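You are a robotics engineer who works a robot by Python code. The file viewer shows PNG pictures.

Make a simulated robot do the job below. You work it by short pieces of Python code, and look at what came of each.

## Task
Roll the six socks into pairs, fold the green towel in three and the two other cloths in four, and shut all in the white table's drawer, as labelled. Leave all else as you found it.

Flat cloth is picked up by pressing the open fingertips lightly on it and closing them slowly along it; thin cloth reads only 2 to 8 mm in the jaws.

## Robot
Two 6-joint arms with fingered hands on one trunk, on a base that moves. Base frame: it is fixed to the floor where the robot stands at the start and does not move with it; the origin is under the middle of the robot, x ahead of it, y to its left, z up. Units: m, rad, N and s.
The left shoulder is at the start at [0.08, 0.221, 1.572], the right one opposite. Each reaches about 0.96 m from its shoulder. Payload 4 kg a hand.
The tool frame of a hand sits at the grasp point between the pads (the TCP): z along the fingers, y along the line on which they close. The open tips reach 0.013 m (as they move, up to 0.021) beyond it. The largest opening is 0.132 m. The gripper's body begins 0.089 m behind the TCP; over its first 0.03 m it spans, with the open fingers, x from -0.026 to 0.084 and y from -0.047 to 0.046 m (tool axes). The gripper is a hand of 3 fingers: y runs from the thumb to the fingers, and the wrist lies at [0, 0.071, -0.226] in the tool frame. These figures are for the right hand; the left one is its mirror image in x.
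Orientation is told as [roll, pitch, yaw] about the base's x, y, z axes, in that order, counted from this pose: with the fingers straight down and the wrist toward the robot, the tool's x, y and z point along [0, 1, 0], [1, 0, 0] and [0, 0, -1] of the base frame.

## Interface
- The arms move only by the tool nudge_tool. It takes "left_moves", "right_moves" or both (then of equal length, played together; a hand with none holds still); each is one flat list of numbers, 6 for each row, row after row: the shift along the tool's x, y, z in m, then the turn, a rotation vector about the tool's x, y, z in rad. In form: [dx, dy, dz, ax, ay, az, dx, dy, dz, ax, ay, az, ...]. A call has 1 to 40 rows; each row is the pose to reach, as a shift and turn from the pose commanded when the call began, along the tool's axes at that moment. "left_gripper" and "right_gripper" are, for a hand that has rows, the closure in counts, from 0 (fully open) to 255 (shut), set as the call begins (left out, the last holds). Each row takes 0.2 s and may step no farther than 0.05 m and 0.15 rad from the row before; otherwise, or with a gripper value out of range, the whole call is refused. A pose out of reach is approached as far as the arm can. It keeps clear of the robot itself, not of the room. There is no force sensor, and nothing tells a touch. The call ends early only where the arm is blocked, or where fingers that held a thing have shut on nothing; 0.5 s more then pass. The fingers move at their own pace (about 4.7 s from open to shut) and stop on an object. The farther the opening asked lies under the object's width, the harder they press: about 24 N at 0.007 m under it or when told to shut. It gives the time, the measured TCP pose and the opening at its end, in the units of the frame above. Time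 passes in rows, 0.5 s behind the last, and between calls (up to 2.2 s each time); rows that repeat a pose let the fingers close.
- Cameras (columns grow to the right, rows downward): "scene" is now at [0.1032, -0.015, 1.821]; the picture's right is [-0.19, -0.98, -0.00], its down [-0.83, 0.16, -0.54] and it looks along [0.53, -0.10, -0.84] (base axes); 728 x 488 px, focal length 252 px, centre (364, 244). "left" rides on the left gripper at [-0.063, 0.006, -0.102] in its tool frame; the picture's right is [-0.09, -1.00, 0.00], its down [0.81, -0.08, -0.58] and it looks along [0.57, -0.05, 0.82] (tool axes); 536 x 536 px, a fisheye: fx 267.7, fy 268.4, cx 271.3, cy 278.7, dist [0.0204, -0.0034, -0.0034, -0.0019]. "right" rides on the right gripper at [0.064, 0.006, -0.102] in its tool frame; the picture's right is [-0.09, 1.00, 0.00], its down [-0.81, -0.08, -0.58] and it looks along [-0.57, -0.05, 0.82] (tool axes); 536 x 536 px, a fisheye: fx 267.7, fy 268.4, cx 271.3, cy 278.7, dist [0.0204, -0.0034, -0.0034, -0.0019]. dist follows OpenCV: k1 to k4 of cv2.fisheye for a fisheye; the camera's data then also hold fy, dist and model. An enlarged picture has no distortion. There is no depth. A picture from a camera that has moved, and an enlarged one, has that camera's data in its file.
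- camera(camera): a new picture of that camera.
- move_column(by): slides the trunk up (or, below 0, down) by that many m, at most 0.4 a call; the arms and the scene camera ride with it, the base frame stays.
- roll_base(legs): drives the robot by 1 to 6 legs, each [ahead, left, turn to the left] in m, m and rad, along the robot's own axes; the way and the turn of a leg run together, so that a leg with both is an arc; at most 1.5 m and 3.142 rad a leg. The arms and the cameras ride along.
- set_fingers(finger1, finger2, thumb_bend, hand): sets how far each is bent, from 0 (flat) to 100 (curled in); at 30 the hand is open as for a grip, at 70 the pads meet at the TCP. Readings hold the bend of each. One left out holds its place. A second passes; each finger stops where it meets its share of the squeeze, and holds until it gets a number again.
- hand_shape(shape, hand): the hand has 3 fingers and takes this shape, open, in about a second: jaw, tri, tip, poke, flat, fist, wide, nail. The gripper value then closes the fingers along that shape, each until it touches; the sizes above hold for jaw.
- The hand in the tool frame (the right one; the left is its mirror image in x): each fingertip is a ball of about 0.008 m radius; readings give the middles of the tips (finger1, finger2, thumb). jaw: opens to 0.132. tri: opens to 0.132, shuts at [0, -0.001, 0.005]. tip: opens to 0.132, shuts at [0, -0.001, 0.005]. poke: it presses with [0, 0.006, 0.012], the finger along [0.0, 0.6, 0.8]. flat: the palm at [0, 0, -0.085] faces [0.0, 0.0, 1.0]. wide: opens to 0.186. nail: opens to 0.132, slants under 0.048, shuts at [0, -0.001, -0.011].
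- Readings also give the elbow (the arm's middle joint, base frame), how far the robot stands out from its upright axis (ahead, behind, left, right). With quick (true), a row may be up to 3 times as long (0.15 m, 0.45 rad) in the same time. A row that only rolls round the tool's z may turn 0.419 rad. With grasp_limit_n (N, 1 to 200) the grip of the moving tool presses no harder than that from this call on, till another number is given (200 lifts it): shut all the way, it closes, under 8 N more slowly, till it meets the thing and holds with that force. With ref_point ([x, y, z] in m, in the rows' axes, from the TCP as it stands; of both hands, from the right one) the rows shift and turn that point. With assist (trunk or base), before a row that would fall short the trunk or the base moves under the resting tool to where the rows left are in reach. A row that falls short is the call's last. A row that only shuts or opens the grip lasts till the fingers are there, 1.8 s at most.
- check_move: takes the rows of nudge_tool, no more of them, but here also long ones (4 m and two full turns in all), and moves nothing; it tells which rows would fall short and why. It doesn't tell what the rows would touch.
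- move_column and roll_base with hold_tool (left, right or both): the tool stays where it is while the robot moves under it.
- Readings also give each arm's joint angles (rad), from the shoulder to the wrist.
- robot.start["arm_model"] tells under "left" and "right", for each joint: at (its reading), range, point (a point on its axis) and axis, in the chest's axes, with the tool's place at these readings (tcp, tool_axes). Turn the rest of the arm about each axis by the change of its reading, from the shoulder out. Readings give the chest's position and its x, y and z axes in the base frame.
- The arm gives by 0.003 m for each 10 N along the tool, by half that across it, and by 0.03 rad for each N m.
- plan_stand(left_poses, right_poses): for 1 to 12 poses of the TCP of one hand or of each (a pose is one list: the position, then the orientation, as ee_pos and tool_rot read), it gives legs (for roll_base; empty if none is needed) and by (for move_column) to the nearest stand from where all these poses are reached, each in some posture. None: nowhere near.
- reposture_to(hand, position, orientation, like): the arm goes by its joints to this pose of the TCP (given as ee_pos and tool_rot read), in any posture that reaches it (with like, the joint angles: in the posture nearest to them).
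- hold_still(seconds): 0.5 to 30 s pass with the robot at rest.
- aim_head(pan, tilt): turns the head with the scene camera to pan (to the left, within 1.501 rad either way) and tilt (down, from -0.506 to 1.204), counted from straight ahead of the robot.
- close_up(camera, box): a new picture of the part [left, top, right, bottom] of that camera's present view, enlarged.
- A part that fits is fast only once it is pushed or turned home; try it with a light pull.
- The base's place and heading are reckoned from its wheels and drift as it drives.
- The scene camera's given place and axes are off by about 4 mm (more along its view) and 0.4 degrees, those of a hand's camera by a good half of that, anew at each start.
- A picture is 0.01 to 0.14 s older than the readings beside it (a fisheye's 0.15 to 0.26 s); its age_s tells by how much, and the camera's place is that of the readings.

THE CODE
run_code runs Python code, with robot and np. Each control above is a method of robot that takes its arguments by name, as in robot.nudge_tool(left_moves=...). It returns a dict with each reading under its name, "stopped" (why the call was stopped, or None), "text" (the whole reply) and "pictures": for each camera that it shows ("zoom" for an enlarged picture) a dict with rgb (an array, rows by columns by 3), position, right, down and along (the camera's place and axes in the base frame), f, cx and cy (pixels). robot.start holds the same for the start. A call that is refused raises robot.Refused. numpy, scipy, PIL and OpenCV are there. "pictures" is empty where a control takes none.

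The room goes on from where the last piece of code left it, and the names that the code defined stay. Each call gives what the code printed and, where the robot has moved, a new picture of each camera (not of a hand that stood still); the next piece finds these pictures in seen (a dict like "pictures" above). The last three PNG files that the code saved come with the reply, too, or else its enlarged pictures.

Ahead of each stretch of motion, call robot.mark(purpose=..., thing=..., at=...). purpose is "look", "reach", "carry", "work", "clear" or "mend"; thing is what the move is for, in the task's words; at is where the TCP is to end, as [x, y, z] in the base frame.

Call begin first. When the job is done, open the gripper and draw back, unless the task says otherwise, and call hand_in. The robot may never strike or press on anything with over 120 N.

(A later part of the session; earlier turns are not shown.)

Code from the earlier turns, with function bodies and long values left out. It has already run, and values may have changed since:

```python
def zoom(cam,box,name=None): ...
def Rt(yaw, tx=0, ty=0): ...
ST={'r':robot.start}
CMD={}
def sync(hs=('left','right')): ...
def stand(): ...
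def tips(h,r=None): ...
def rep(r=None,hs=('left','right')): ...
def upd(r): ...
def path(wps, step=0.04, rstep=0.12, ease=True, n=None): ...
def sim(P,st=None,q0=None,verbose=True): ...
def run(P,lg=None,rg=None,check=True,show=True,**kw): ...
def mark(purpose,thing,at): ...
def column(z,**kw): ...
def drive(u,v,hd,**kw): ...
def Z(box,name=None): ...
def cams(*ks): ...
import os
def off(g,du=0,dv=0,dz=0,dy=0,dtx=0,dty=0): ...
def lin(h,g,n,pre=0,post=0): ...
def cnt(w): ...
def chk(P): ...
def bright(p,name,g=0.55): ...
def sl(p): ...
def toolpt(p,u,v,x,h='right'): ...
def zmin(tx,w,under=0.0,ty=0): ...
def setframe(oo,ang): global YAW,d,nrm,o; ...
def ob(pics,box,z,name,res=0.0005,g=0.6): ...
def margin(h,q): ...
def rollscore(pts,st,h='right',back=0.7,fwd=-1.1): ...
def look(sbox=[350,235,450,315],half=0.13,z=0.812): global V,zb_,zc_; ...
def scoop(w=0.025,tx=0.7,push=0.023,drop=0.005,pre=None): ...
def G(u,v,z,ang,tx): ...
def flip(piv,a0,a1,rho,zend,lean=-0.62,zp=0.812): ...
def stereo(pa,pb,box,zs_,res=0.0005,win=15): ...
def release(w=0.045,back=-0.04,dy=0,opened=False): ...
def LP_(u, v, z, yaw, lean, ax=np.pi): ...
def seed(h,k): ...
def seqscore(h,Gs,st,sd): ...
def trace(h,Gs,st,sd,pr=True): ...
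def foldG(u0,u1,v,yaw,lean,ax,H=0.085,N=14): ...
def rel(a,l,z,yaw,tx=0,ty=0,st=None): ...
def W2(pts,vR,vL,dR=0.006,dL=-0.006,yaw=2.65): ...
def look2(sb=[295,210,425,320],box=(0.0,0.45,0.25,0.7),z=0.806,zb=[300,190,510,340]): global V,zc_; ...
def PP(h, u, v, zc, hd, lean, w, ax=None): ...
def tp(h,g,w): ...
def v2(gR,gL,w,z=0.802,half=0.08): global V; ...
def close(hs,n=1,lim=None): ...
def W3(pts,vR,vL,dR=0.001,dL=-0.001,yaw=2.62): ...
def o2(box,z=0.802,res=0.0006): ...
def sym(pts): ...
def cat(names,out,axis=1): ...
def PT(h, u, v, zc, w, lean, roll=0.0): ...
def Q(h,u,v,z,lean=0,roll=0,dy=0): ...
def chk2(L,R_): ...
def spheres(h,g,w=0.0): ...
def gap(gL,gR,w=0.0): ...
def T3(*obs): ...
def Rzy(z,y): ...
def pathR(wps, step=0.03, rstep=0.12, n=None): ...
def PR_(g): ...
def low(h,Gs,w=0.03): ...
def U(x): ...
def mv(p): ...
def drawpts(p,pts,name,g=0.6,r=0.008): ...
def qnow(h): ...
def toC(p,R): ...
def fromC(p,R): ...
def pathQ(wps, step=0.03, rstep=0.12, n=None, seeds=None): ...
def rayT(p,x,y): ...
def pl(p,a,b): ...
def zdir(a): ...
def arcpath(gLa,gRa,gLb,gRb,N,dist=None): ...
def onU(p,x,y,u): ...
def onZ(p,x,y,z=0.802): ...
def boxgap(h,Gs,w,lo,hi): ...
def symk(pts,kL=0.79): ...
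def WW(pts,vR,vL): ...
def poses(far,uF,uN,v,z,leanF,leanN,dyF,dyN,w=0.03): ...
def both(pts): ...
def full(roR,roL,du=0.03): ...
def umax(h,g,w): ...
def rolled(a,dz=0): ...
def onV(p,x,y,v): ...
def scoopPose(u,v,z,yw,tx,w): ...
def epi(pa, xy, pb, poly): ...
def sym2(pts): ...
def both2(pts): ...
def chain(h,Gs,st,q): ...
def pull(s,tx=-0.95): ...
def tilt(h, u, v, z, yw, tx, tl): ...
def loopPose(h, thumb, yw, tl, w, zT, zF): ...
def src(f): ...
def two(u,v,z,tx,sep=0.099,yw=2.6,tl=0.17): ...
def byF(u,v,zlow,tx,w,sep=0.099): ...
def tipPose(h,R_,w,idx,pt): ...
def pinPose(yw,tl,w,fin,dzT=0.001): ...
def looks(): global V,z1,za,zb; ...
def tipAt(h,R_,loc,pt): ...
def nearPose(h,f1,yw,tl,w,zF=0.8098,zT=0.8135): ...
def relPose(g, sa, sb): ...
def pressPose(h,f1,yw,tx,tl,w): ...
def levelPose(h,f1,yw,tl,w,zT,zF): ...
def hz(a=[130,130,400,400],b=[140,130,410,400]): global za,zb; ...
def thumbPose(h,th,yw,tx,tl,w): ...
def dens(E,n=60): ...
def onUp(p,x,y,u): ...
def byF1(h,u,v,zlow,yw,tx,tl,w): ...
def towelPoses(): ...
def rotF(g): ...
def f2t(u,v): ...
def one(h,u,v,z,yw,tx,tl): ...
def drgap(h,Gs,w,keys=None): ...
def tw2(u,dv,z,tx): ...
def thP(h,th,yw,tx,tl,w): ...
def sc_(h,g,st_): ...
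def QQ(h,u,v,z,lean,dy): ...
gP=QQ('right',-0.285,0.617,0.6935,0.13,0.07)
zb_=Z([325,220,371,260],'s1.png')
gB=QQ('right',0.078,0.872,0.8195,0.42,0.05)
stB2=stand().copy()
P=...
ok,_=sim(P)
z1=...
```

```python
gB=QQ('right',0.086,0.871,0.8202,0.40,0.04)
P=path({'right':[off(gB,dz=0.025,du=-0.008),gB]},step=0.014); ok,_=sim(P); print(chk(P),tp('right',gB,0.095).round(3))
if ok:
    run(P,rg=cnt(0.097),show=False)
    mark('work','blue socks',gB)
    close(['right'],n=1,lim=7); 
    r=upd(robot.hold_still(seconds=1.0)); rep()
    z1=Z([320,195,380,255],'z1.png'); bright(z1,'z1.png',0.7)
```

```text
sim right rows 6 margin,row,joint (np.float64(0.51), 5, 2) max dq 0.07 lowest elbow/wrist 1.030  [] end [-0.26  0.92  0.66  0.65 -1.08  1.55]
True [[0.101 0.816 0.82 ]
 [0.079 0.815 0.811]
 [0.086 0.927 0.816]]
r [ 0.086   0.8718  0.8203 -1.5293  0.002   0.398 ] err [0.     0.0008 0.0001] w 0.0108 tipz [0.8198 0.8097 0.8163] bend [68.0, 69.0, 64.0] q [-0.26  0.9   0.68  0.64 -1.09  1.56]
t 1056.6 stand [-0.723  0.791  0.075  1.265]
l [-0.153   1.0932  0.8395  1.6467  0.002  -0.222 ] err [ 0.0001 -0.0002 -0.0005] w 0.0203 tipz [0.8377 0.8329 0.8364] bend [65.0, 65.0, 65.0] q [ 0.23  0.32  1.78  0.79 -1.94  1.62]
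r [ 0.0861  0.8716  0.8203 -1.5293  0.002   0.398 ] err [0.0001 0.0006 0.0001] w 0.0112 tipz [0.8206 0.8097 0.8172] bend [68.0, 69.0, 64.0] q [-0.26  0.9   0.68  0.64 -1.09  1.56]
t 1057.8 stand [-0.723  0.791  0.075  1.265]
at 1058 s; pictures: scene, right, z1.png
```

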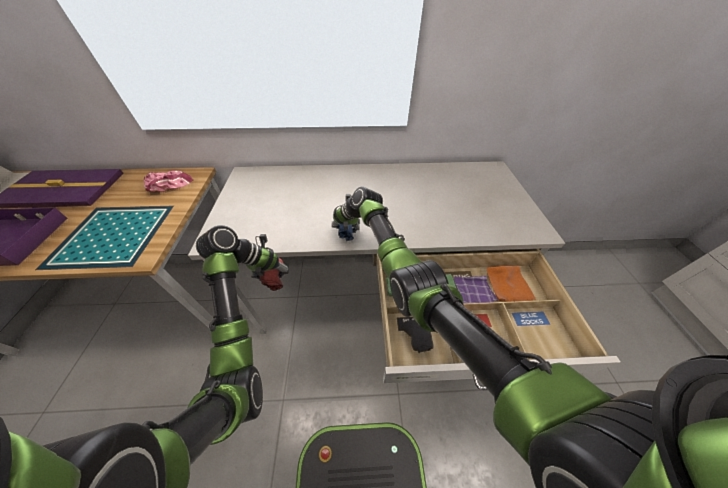

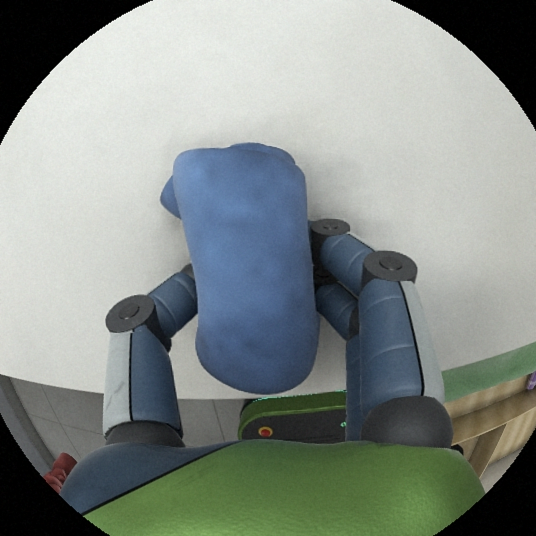

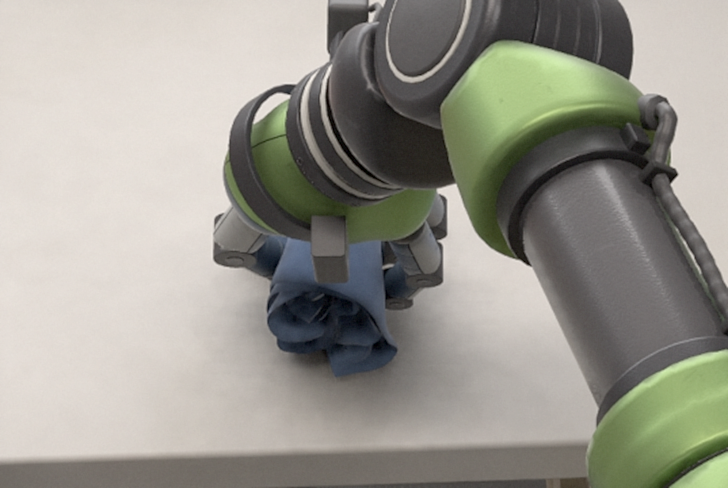

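```python
mark('carry','blue socks and red socks',[-0.265,0.205,0.695])
column(1.345); rep()
z1=Z([320,195,380,255],'z1.png'); bright(z1,'z1.png',0.7)
stC=np.array([-0.755,0.28,0.07,1.345]); s0=stand()
cC={'left':QQ('left',-0.20,0.425,0.905,0.25,0.07),'right':QQ('right',-0.185,0.21,0.905,0.38,0.07)}
P=path({h:[relPose(cC[h],stC,s0)] for h in CMD},step=0.03); ok,_=sim(P); print(min(gap(a,b,0.02)[0] for a,b in zip(P['left'],P['right'])))
print([sc_('left',QQ('left',-0.28,0.415,0.693,ln,0.07),stC) for ln in(0.05,0.15)],[sc_('right',QQ('right',-0.262,0.205,0.695,ln,0.07),stC) for ln in(0.3,0.4)])
```

```text
l [-0.1526  1.0933  0.9184  1.6467  0.002  -0.222 ] err [0. 0. 0.] w 0.0203 tipz [0.9166 0.9118 0.9153] bend [65.0, 65.0, 65.0] q [ 0.23  0.32  1.78  0.79 -1.94  1.62]
r [ 0.0864  0.8714  0.899  -1.5293  0.002   0.398 ] err [0. 0. 0.] w 0.0118 tipz [0.8985 0.8884 0.8959] bend [68.0, 69.0, 64.0] q [-0.26  0.9   0.68  0.64 -1.09  1.56]
t 1059.9 stand [-0.723  0.791  0.075  1.345]
 sim left rows 11 margin,row,joint (np.float64(0.09), 0, 4) max dq 0.04 lowest elbow/wrist 0.986  [] end [-0.11  0.21  1.89  0.67 -1.72  1.83]
 sim right rows 11 margin,row,joint (np.float64(0.38), 10, 4) max dq 0.20 lowest elbow/wrist 0.978  [] end [-0.09  0.12  1.97  0.66 -1.63  1.72]
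0.095
[0.48, 0.42] [0.34, 0.29]
at 1060 s; pictures: scene, right, left, z1.png
```

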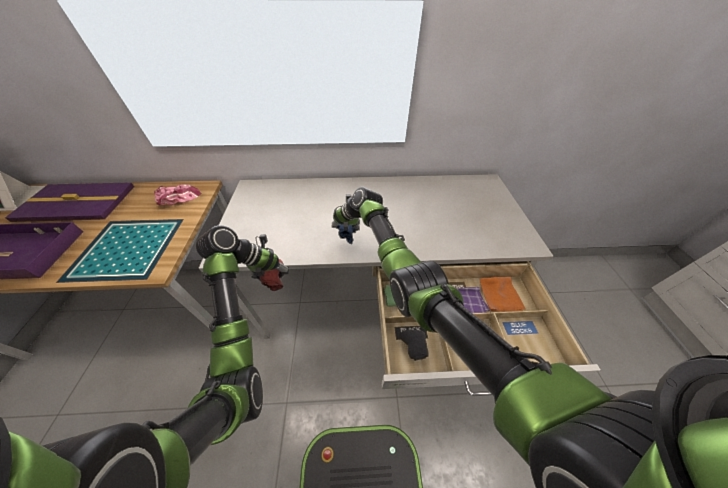

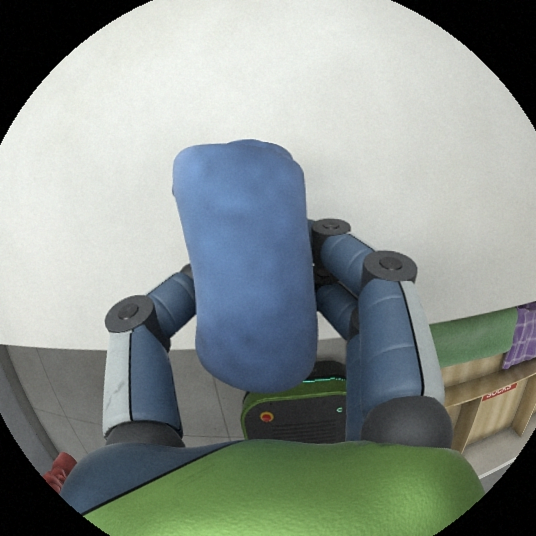

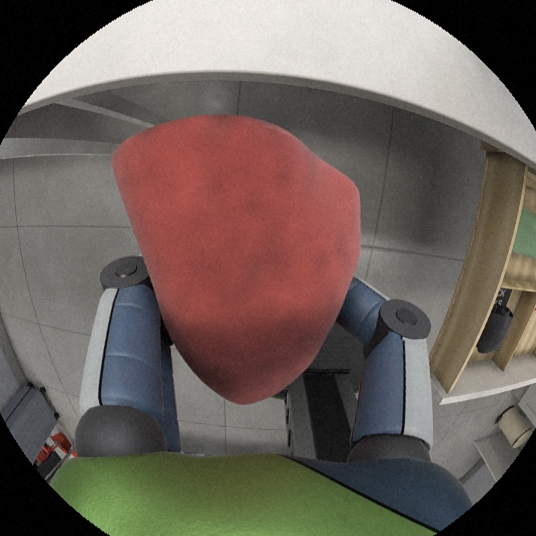

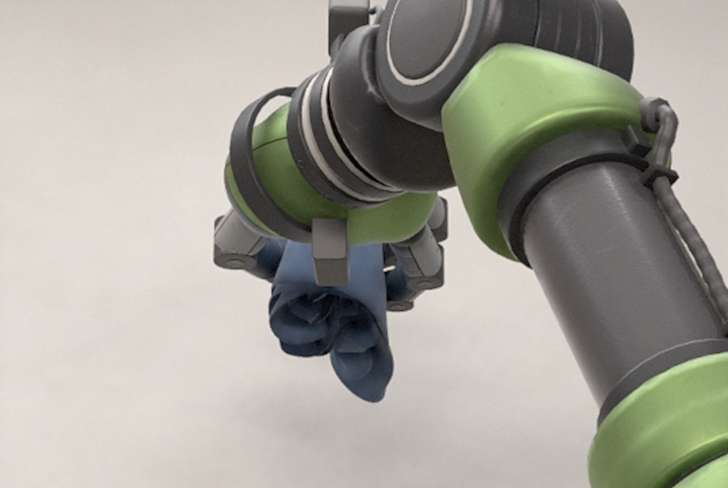

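```python
run(P); r=drive(*stC[:3]); print(r['stopped']); upd(robot.hold_still(seconds=0.5)); sync(); rep()
V=cams(); z1=Z([270,270,430,385],'z1.png'); ob(z1,(-0.44,0.02,0.05,0.60),0.673,'o.png',0.0008,0.8); bright(z1,'z1.png',0.7)
o2((-0.42,-0.1,0.08,0.56),z=0.673,res=0.0009)
```

```text
l [-0.1689  0.9379  0.9059  1.6467  0.     -0.25  ] err [-0.0007 -0.0006  0.0008] w 0.0203 tipz [0.9045 0.899  0.9028] bend [65.0, 65.0, 65.0] q [-0.11  0.2   1.9   0.67 -1.72  1.83]
r [-0.1532  0.7237  0.9056 -1.5033  0.005   0.379 ] err [-0.001   0.0001  0.0005] w 0.0103 tipz [0.9048 0.8952 0.9006] bend [68.0, 69.0, 64.0] q [-0.09  0.12  1.98  0.66 -1.62  1.74]
t 1063.3 stand [-0.723  0.791  0.075  1.345]
None
l [-0.1981  0.4277  0.906   1.6537  0.     -0.251 ] err [0. 0. 0.] w 0.0203 tipz [0.9046 0.8991 0.9029] bend [65.0, 65.0, 65.0] q [-0.11  0.2   1.9   0.67 -1.72  1.83]
r [-0.1814  0.2141  0.9056 -1.4883  0.004   0.379 ] err [0. 0. 0.] w 0.0103 tipz [0.9048 0.8952 0.9006] bend [68.0, 69.0, 64.0] q [-0.1   0.12  1.98  0.66 -1.63  1.73]
t 1067.0 stand [-0.75   0.276  0.087  1.345]
at 1067 s; pictures: scene, right, left, o.png, z1.png, h.png
```

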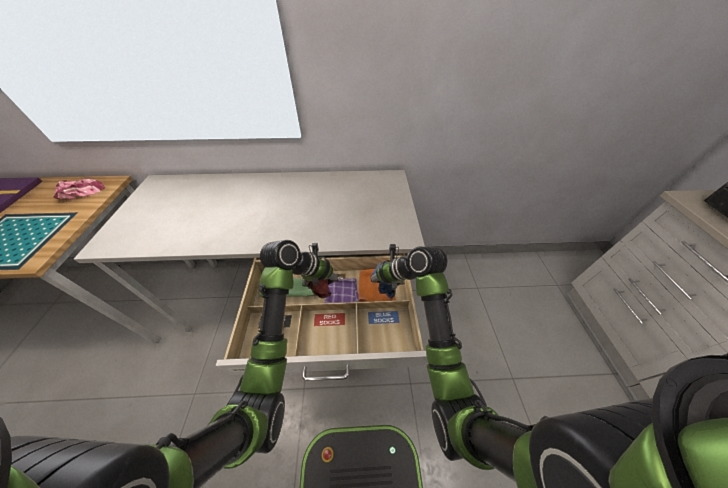

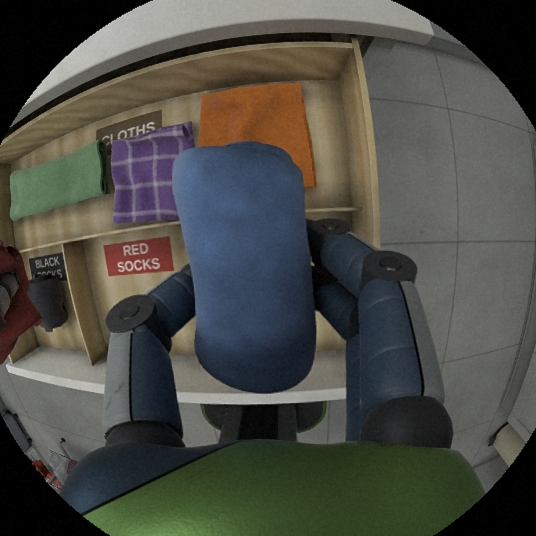

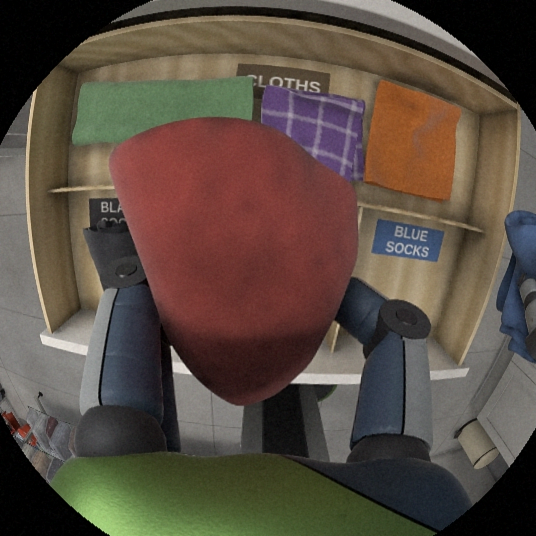

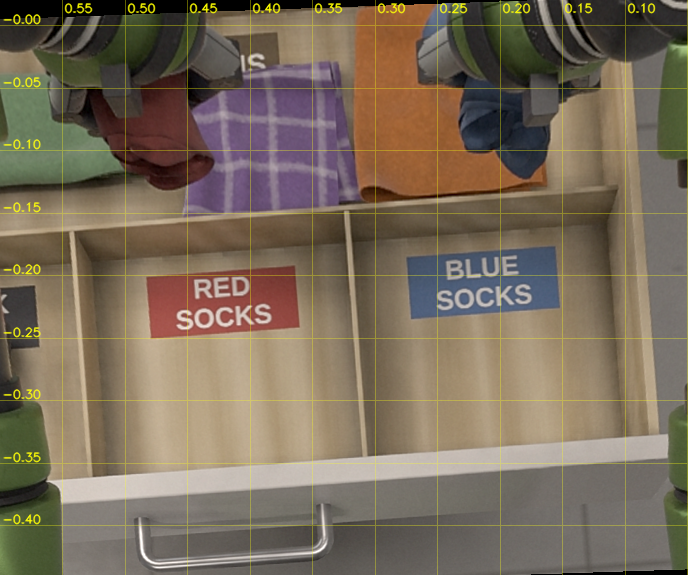

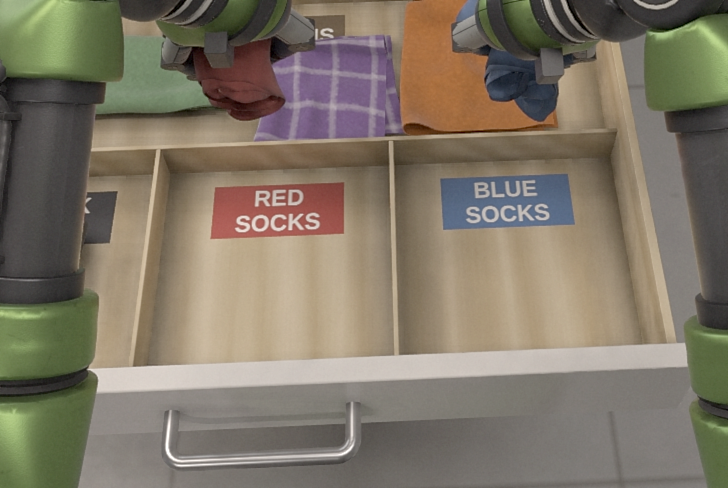

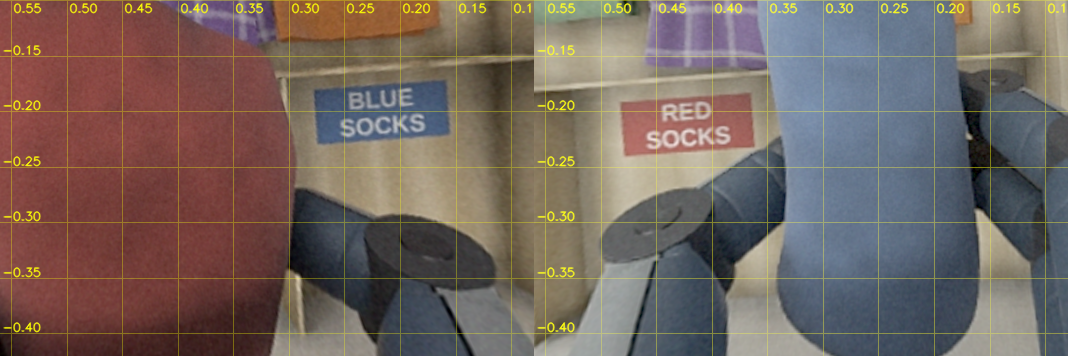

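```python
FR=0.07
gPr=QQ('left',-0.275,0.418,0.6935,0.1,0.08); gPb=QQ('right',-0.250,0.208,0.696,0.3,0.08)
WL=[QQ('left',-0.26,0.425,0.83,0.22,0.08),QQ('left',-0.273,0.425,0.755,0.14,0.08),QQ('left',-0.275,0.425,0.72,0.11,0.08),gPr]
WR=[QQ('right',-0.235,0.228,0.83,0.36,0.08),QQ('right',-0.25,0.24,0.755,0.32,0.08),QQ('right',-0.25,0.232,0.72,0.3,0.08),gPb]
P=path({'left':WL,'right':WR},step=0.018); ok,_=sim(P); print(chk(P))
print(drgap('left',P['left'],0.02),drgap('left',[gPr],0.116)); print(drgap('right',P['right'],0.012),drgap('right',[gPb],0.105)); print(min(gap(a,b,0.02)[0] for a,b in zip(P['left'],P['right'])),gap(gPr,gPb,0.116))
if ok:
    run(P); z1=Z([290,285,420,375],'z1.png'); bright(z1,'z1.png',0.65)
```

```text
sim left rows 15 margin,row,joint (np.float64(0.3), 0, 4) max dq 0.06 lowest elbow/wrist 0.919  [] end [-0.13  0.02  1.51  0.69 -1.37  1.58]
 sim right rows 15 margin,row,joint (np.float64(0.35), 9, 1) max dq 0.05 lowest elbow/wrist 0.913  [] end [-0.11 -0.08  1.59  0.71 -1.23  1.42]
True
{'back': 0.21, 'top': 0.208, 'div': 0.069, 'floor': 0.006, 'sideR': 0.255, 'sideL': 0.21, 'front': 0.058, 'd1': 0.053, 'd2': 0.037} {'back': 0.21, 'top': 0.208, 'div': 0.07, 'floor': 0.006, 'sideR': 0.229, 'sideL': 0.21, 'front': 0.058, 'd1': 0.03, 'd2': 0.007}
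{'back': 0.228, 'top': 0.217, 'div': 0.057, 'floor': 0.007, 'sideR': 0.052, 'sideL': 0.418, 'front': 0.042, 'd1': 0.033, 'd2': 0.217} {'back': 0.228, 'top': 0.226, 'div': 0.058, 'floor': 0.007, 'sideR': 0.024, 'sideL': 0.423, 'front': 0.042, 'd1': 0.016, 'd2': 0.216}
0.066 (0.039, (12, 12))
l [-0.2756  0.4183  0.6936  1.6517 -0.003  -0.1   ] err [-0.0006  0.0003  0.0001] w 0.0203 tipz [0.6904 0.6886 0.6904] bend [65.0, 65.0, 65.0] q [-0.13  0.02  1.52  0.69 -1.38  1.58]
r [-0.2499  0.2082  0.6965 -1.4893  0.002   0.302 ] err [0.0001 0.0002 0.0005] w 0.0104 tipz [0.6947 0.6868 0.6913] bend [68.0, 69.0, 64.0] q [-0.11 -0.08  1.6   0.71 -1.23  1.42]
t 1070.9 stand [-0.75   0.276  0.087  1.345]
at 1071 s; pictures: scene, right, left, z1.png
```

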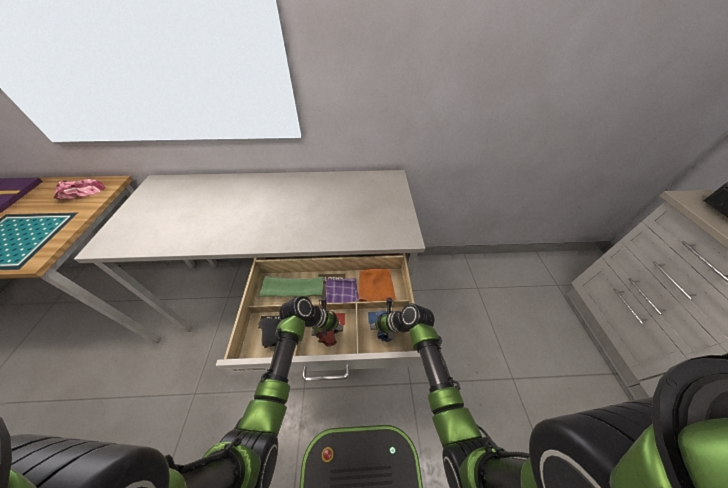

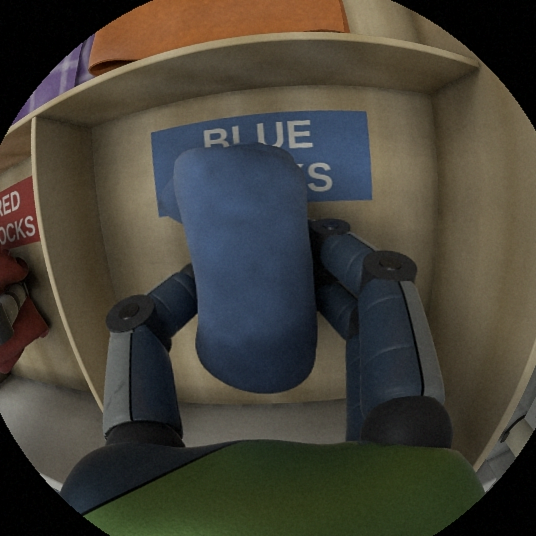

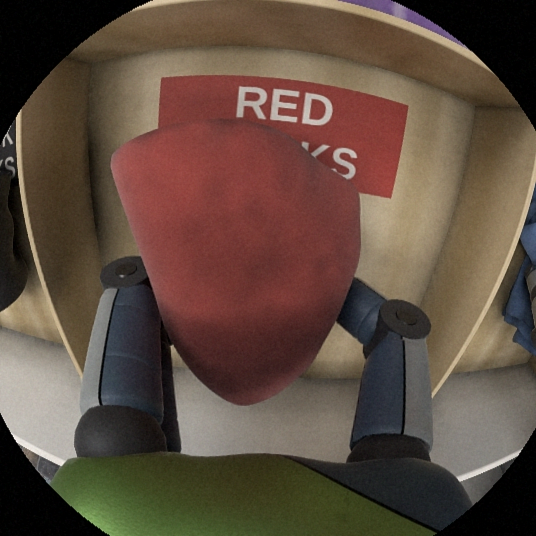

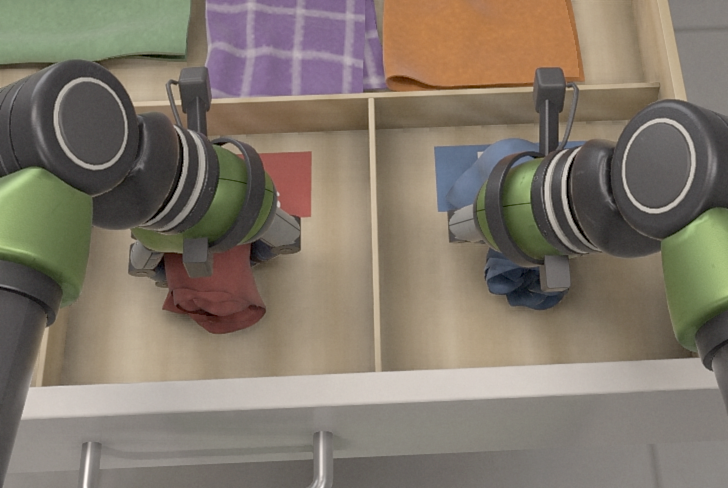

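```python
mark('clear','red socks and blue socks',off(gPr,dz=0.12))
run({'left':lin('left',off(gPr,dz=-0.0015,dv=-0.002),2,post=14),'right':lin('right',off(gPb,dz=-0.002,dv=0.002),2,post=14)},lg=cnt(0.12),rg=cnt(0.11))
z1=Z([290,285,420,375],'z1.png'); bright(z1,'z1.png',0.65)
```

```text
l [-0.2755  0.4164  0.6917  1.6517 -0.003  -0.1   ] err [-0.0005  0.0004 -0.0003] w 0.1195 tipz [0.6877 0.6859 0.6874] bend [34.0, 34.0, 34.0] q [-0.14  0.02  1.51  0.69 -1.37  1.58]
r [-0.2498  0.2099  0.6945 -1.4893  0.002   0.3   ] err [ 0.0002 -0.0001  0.0005] w 0.1106 tipz [0.6932 0.6851 0.6909] bend [37.0, 37.0, 37.0] q [-0.12 -0.08  1.59  0.71 -1.22  1.42]
t 1074.1 stand [-0.75   0.276  0.087  1.345]
at 1074 s; pictures: scene, right, left, z1.png
```

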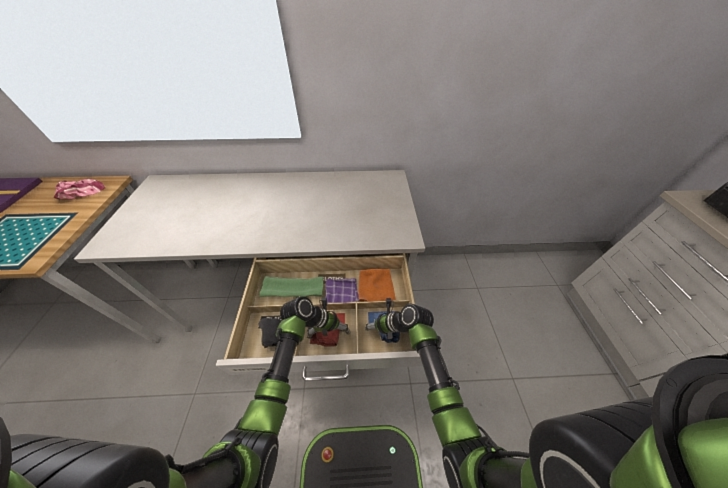

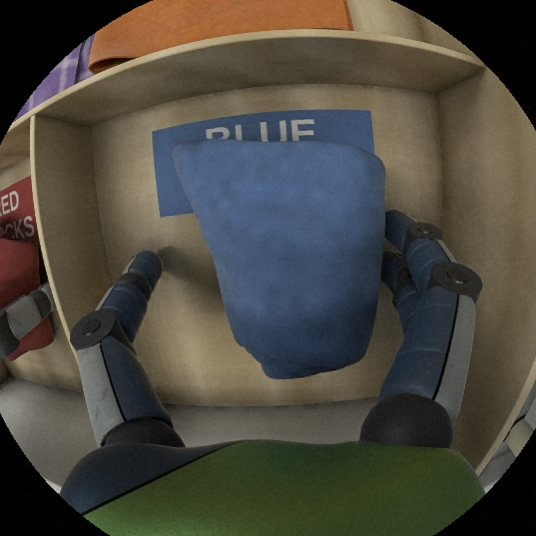

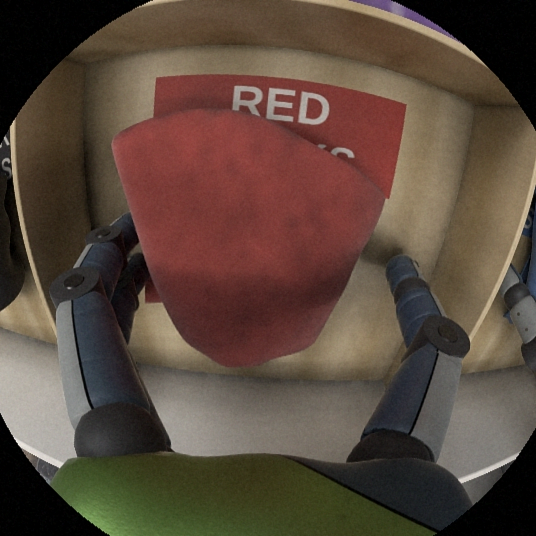

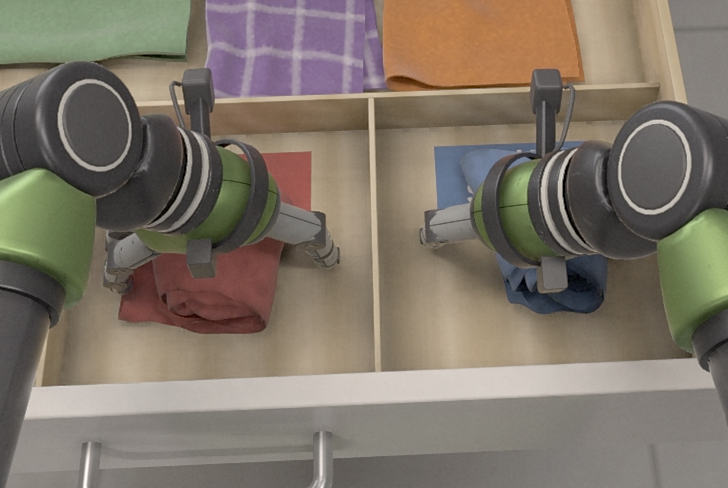

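```python
gl_,gr_=CMD['left'].copy(),CMD['right'].copy()
WL=[off(gl_,dv=0.006,dz=0.008),off(gl_,dv=0.011,dz=0.05),QQ('left',-0.275,0.445,0.84,0.2,0.08)]
WR=[off(gr_,dv=-0.008,dz=0.008),off(gr_,dv=-0.012,dz=0.05),QQ('right',-0.255,0.18,0.84,0.3,0.08)]
P=path({'left':WL,'right':WR},step=0.02); ok,_=sim(P)
print(drgap('left',P['left'],0.12),drgap('right',P['right'],0.11))
if ok:
    run(P); V=cams()
    z1=Z([300,305,356,352],'s1.png'); bright(z1,'s1.png',0.6); z2=Z([358,303,414,350],'s2.png'); bright(z2,'s2.png',0.55); z3=Z([240,308,296,355],'s3.png'); bright(z3,'s3.png',0.4)
```

```text
sim left rows 9 margin,row,joint (np.float64(0.34), 8, 4) max dq 0.06 lowest elbow/wrist 0.925  [] end [-0.07 -0.02  1.97  0.69 -1.67  1.74]
 sim right rows 9 margin,row,joint (np.float64(0.34), 6, 1) max dq 0.06 lowest elbow/wrist 0.918  [] end [-0.03 -0.08  2.02  0.69 -1.6   1.63]
{'back': 0.212, 'top': 0.208, 'div': 0.07, 'floor': 0.013, 'sideR': 0.232, 'sideL': 0.203, 'front': 0.063, 'd1': 0.032, 'd2': 0.001} {'back': 0.23, 'top': 0.227, 'div': 0.059, 'floor': 0.013, 'sideR': 0.017, 'sideL': 0.428, 'front': 0.046, 'd1': 0.02, 'd2': 0.221}
l [-0.2748  0.4451  0.8399  1.6517 -0.002  -0.199 ] err [ 0.0002  0.0001 -0.0001] w 0.1195 tipz [0.8371 0.8329 0.8357] bend [34.0, 34.0, 34.0] q [-0.07 -0.02  1.97  0.69 -1.67  1.74]
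r [-0.2545  0.1801  0.8404 -1.4893  0.002   0.3   ] err [0.0005 0.0001 0.0004] w 0.1106 tipz [0.8391 0.831  0.8368] bend [37.0, 37.0, 37.0] q [-0.03 -0.09  2.03  0.69 -1.6   1.64]
t 1076.5 stand [-0.75   0.276  0.087  1.345]
at 1076 s; pictures: scene, right, left, s1.png, s2.png, s3.png
```

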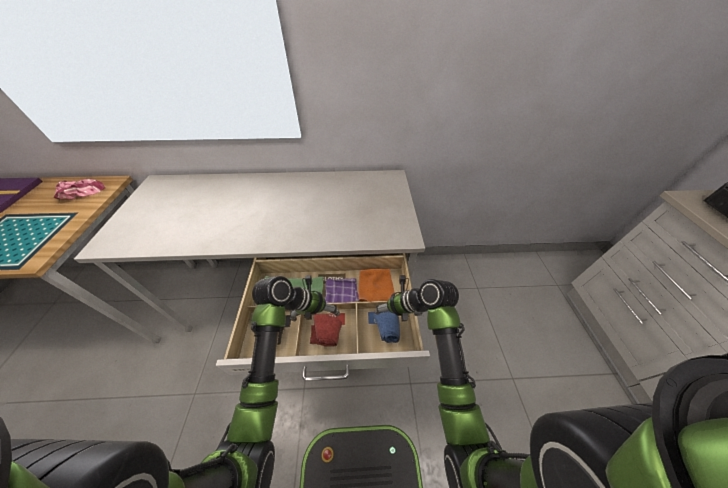

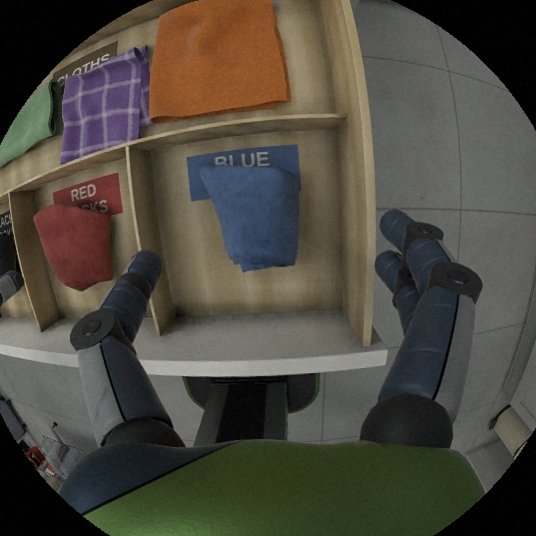

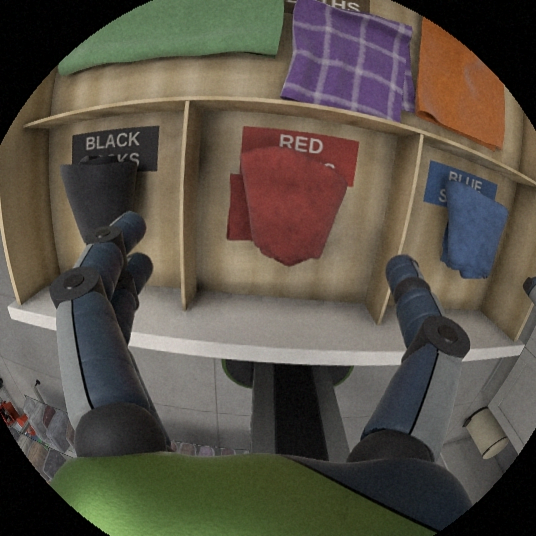

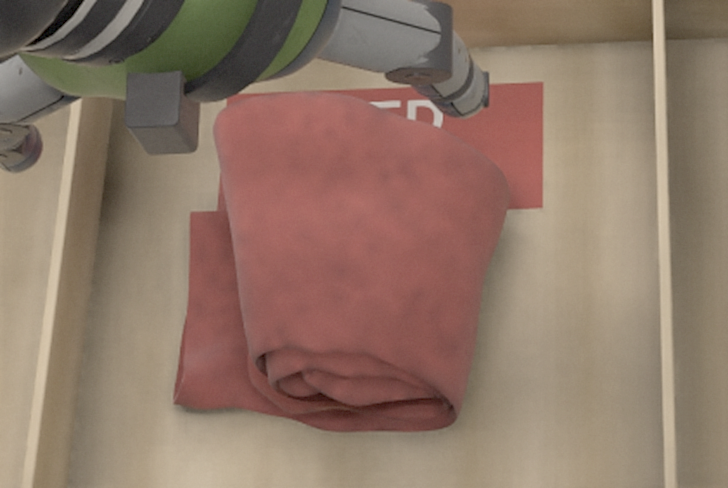

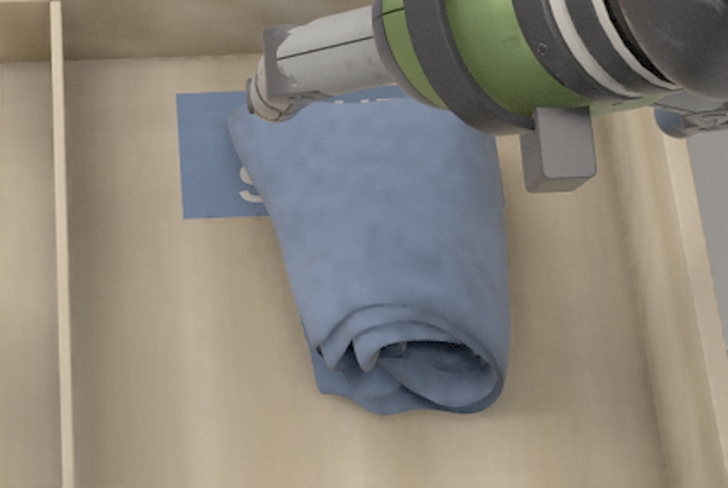

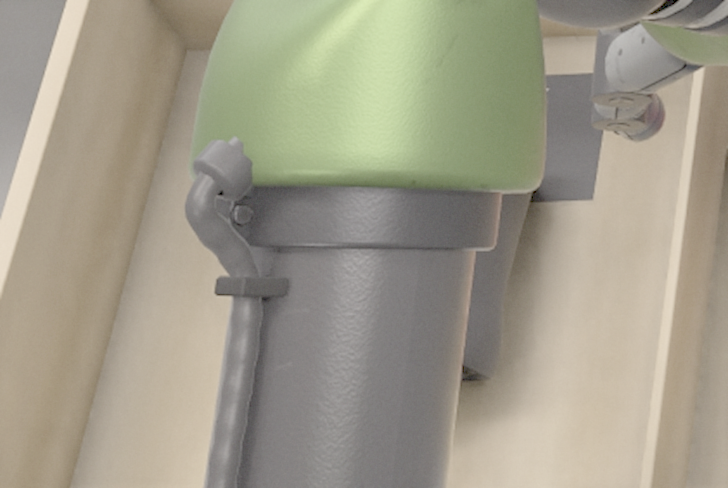

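```python
za=zoom('right',[40,20,200,180],'za.png'); zb=zoom('left',[275,0,435,160],'zb.png'); bright(za,'za.png',0.55); bright(zb,'zb.png',0.75)
cat(['zb.png','za.png'],'h2.png'); os.remove('za.png'); os.remove('zb.png')
z1=Z([318,262,400,310],'z1.png'); bright(z1,'z1.png',0.7)
o2((-0.38,0.03,0.08,0.56),z=0.678,res=0.0008)
print('blue top',T3((V['right'],203,167),(V['left'],446,187)))
```

```text
blue top (array([-0.1986,  0.2535,  0.6854]), array([0.006, 0.006]))
at 1076 s; pictures: h2.png, z1.png, h.png
```

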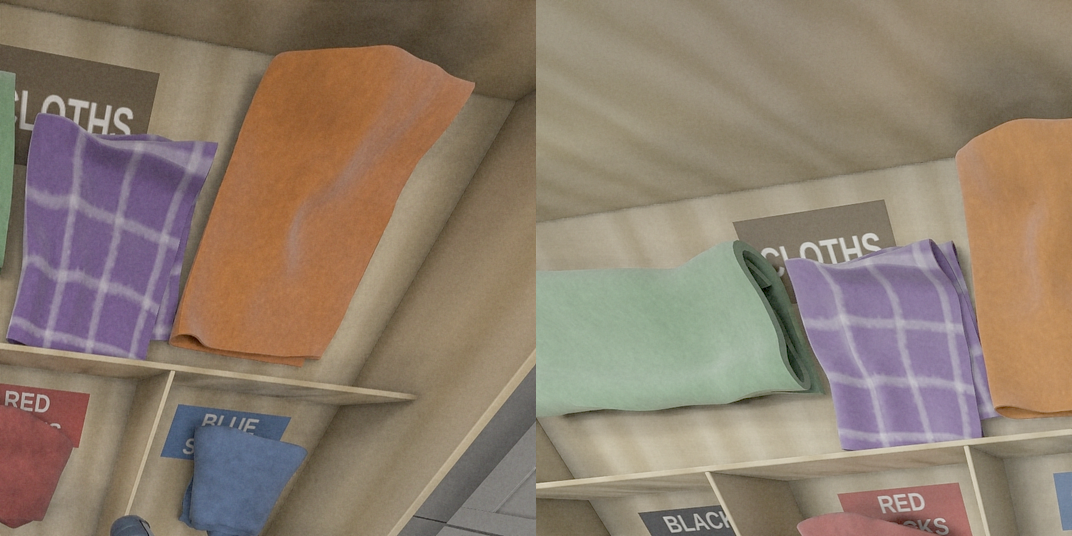

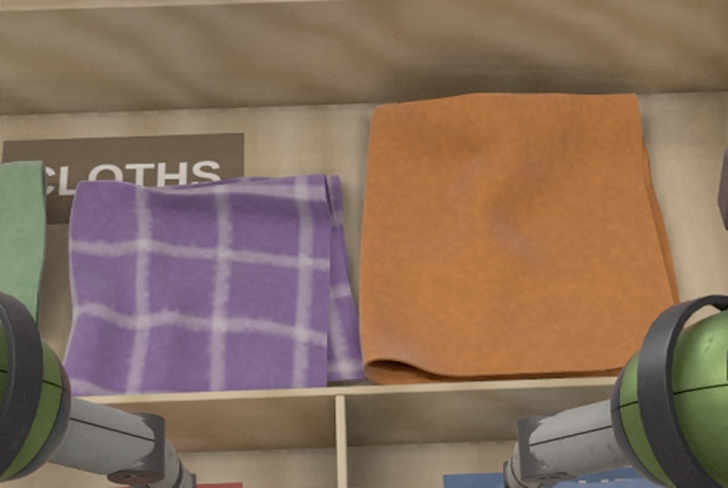

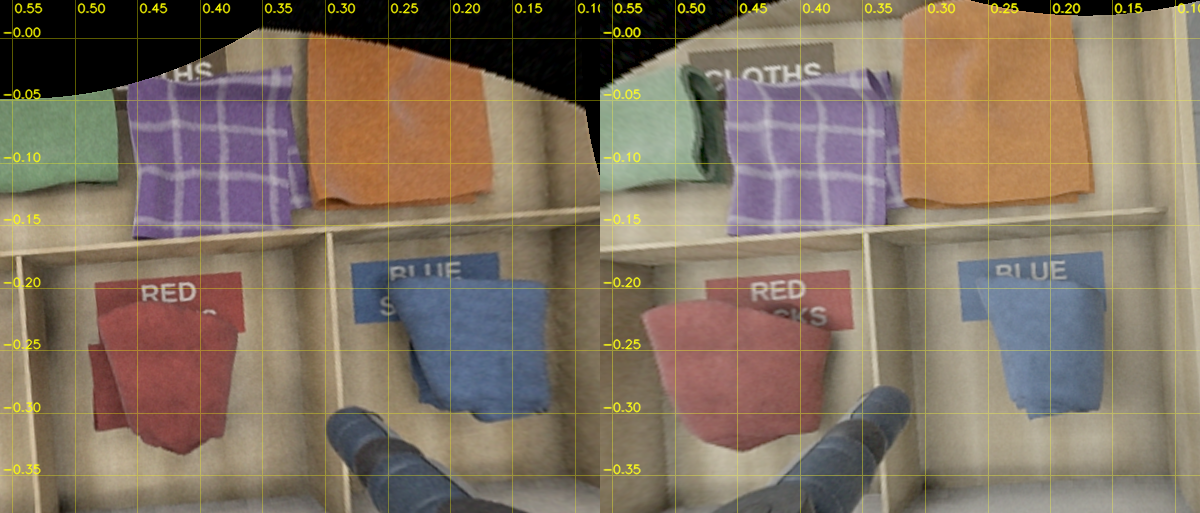

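```python
print('front top R',[onZ(V['right'],x,y,0.765)[:2].tolist() for x,y in[(387,363),(300,372),(200,375)]],'L',[onZ(V['left'],x,y,0.765)[:2].tolist() for x,y in[(200,356),(300,363),(440,363)]])
zt=Z([395,235,440,265],'zt.png'); os.remove('zt.png')
print('table edge',[onZ(V['scene'],x,y,0.8005)[:2].tolist() for x,y in[(424,248),(300,252)]])
st_=stand(); sdd=[qnow('right'),np.array([-0.2,0.6,1.0,0.45,-1.0,1.6]),np.array([0.0,-0.3,1.8,0.7,-1.4,1.3])]
for cz_ in(1.345,1.42):
  s2_=st_.copy(); s2_[3]=cz_
  for v_ in(0.27,0.16):
    print(cz_,v_,'start',[(ln,sc_('right',QQ('right',-0.415,v_,0.742,ln,0.08),s2_)) for ln in(0.1,0.25,0.4)],'end',[(ln,sc_('right',QQ('right',0.02,v_+0.03,0.735,ln,0.08),s2_)) for ln in(0.5,0.7,0.9,1.1)])
```

```text
front top R [[-0.3661, 0.0774], [-0.3718, 0.1581], [-0.3788, 0.2496]] L [[-0.4016, 0.4887], [-0.3939, 0.3964], [-0.384, 0.2353]]
table edge [[0.0462, 0.0482], [0.0064, 0.5591]]
1.345 0.27 start [(0.1, 0.1), (0.25, 0.02), (0.4, -0.05)] end [(0.5, -0.01), (0.7, 0.28), (0.9, 0.32), (1.1, 0.18)]
1.345 0.16 start [(0.1, 0.01), (0.25, -0.08), (0.4, -0.17)] end [(0.5, 0.3), (0.7, 0.47), (0.9, 0.49), (1.1, 0.4)]
1.42 0.27 start [(0.1, 0.13), (0.25, 0.06), (0.4, 0.0)] end [(0.5, -0.3), (0.7, -0.24), (0.9, -0.23), (1.1, -0.36)]
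1.42 0.16 start [(0.1, 0.04), (0.25, -0.04), (0.4, -0.11)] end [(0.5, -0.2), (0.7, -0.14), (0.9, -0.14), (1.1, -0.22)]
at 1076 s; pictures: 1767_zoom.png
```

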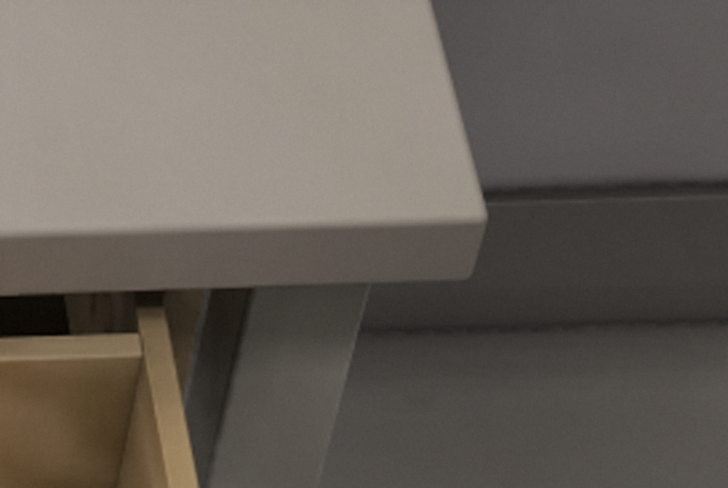

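```python
hdD=0.075; dD=np.array([np.cos(hdD),np.sin(hdD),0])
face0=np.array([-0.3845,0.29,0.743])
def pushPose(s,ln,dz=0.0):
    g=QQ('right',0,0,0,ln,hdD); R_=Rt(*g[3:]); g[:3]=face0+dD*(s-0.008)+[0,0,dz]-R_@np.array([0.012,0.003,0.005]); return g
def lnS(s): return 0.16+0.66*np.clip(s/0.41,0,1)
WR=[QQ('right',-0.33,0.235,0.835,0.24,0.08),pushPose(-0.012,0.16,0.06),pushPose(-0.017,0.14,0.025),pushPose(-0.008,0.15)]
gLr=QQ('left',-0.27,0.62,0.89,0.28,0.08)
WL=[CMD['left']+(gLr-CMD['left'])*s for s in(0.5,0.85,0.95,1.0)]
P=path({'left':WL,'right':WR},step=0.02); ok,qs=sim(P); print(chk(P),len(P['left']))
ws=np.maximum(0,0.11-0.0056*np.arange(len(P['left'])))
def frontgap(g,w,s=0):
    c,r_=spheres('right',g,w); x=(c-face0)@dD-s; z=c[:,2]
    dd=np.hypot(np.maximum(0,np.maximum(-x,x-0.02)),np.maximum(0,z-0.767))-r_; return round(float(dd.min()),3),int(dd.argmin())
print([frontgap(g,w)[0] for g,w in zip(P['right'],ws)]); print(min(gap(a,b,0.11)[0] for a,b in zip(P['left'],P['right'])))
S_=np.linspace(0,0.42,22); Gp=np.array([pushPose(s,lnS(s)) for s in S_]); sim({'right':Gp},q0=qs)
print([frontgap(g,0,s) for g,s in zip(Gp[::3],S_[::3])])
c,r_=spheres('right',Gp[-1],0); x=(c-face0)@dD-0.42; print('table edge gap',round(float((np.hypot(np.maximum(0,-x),np.maximum(0,np.maximum(c[:,2]-0.801,0.775-c[:,2])))-r_).min()),3))
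```

```text
sim left rows 15 margin,row,joint (np.float64(0.03), 14, 4) max dq 0.05 lowest elbow/wrist 0.970  [] end [ 0.39  0.1   1.97  0.82 -1.98  1.46]
 sim right rows 15 margin,row,joint (np.float64(0.09), 12, 1) max dq 0.06 lowest elbow/wrist 0.969  [] end [-0.54 -0.33  1.98  0.56 -1.2   1.98]
True 15
[0.098, 0.087, 0.077, 0.067, 0.058, 0.052, 0.049, 0.046, 0.044, 0.041, 0.035, 0.023, 0.017, 0.012, 0.008]
0.101
 sim right rows 22 margin,row,joint (np.float64(0.12), 0, 1) max dq 0.16 lowest elbow/wrist 0.893  [] end [-0.25  0.56  0.66  1.1  -0.57  0.74]
[(-0.0, 15), (-0.0, 15), (-0.0, 15), (-0.0, 15), (-0.0, 15), (0.0, 15), (0.0, 15), (-0.0, 15)]
table edge gap 0.019
at 1076 s; pictures: scene
```

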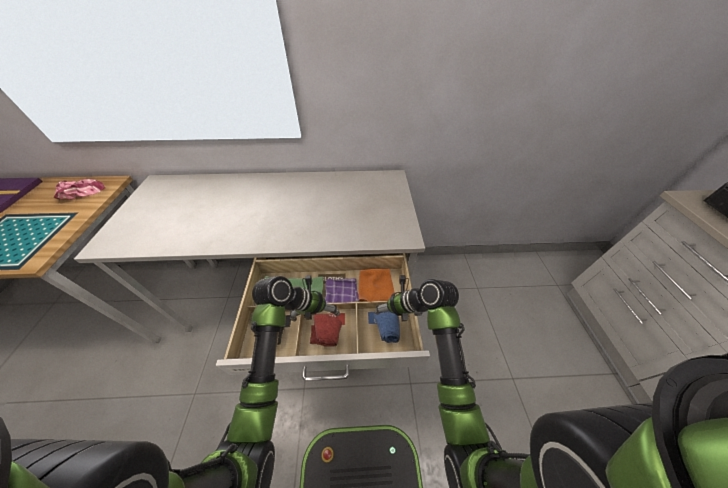

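```python
gLr=QQ('left',-0.25,0.62,0.89,0.45,0.08)
WL=[CMD['left']+(gLr-CMD['left'])*s for s in(0.5,0.85,0.95,1.0)]
P=path({'left':WL,'right':WR},step=0.02); ok,qs=sim(P)
mark('reach','drawer',WR[-1])
run(P,rg=255,grasp_limit_n=20)
V=cams(); print(tips('right',ST['r']).round(4))
z1=Z([215,250,435,385],'z1.png'); bright(z1,'z1.png',0.7)
```

```text
sim left rows 15 margin,row,joint (np.float64(0.17), 13, 4) max dq 0.05 lowest elbow/wrist 0.970  [] end [ 0.4   0.05  1.99  0.84 -1.84  1.33]
 sim right rows 15 margin,row,joint (np.float64(0.09), 12, 1) max dq 0.06 lowest elbow/wrist 0.969  [] end [-0.54 -0.33  1.98  0.56 -1.2   1.98]
l [-0.2502  0.6201  0.8896  1.6467  0.003  -0.45  ] err [-0.0002  0.0001 -0.0004] w 0.1195 tipz [0.8899 0.8799 0.8861] bend [34.0, 34.0, 34.0] q [ 0.41  0.05  1.99  0.85 -1.84  1.32]
r [-0.4136  0.2909  0.7461 -1.4943 -0.004   0.145 ] err [-0.0003  0.     -0.0001] w 0.0137 tipz [0.7424 0.7394 0.742 ] bend [65.0, 64.0, 67.0] q [-0.55 -0.33  1.98  0.55 -1.2   1.98]
t 1080.0 stand [-0.75   0.276  0.087  1.345]
[[-0.4     0.2757  0.7424]
 [-0.4233  0.2735  0.7394]
 [-0.4144  0.3058  0.742 ]]
at 1080 s; pictures: scene, right, left, z1.png
```

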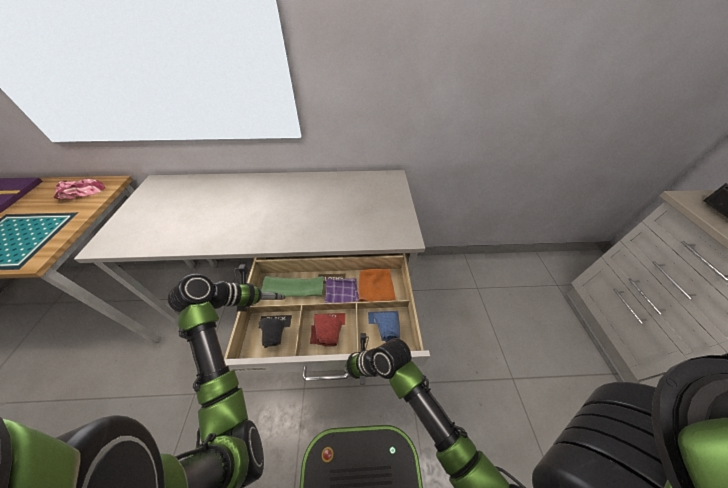

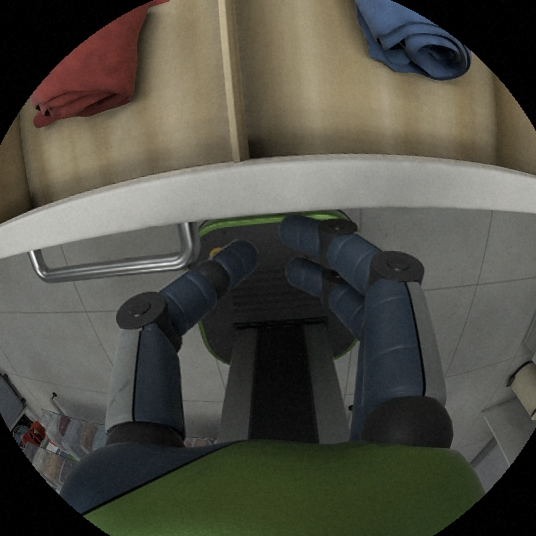

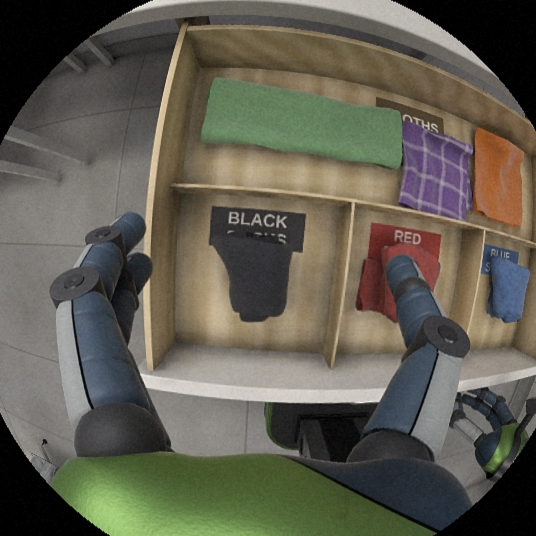

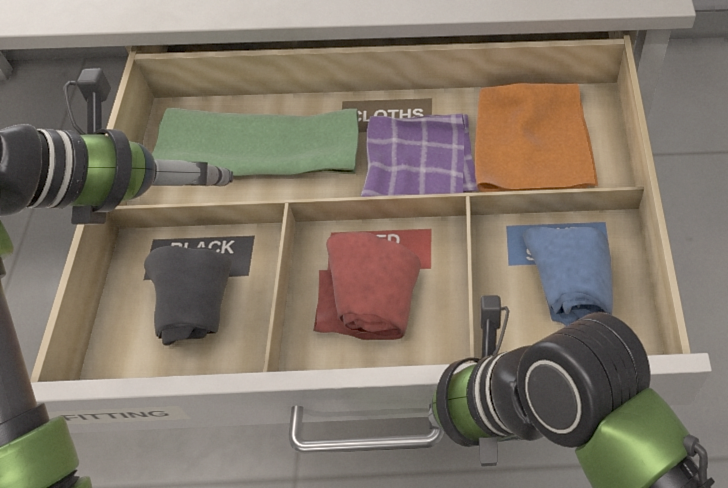

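```python
za=zoom('right',[350,0,480,110],'za.png'); zb=zoom('right',[20,10,160,130],'zb.png'); bright(za,'za.png',0.45); bright(zb,'zb.png',0.5)
zk=Z([255,312,295,352],'zk.png'); bright(zk,'zk.png',0.35)
```

```text
at 1080 s; pictures: za.png, zb.png, zk.png
```

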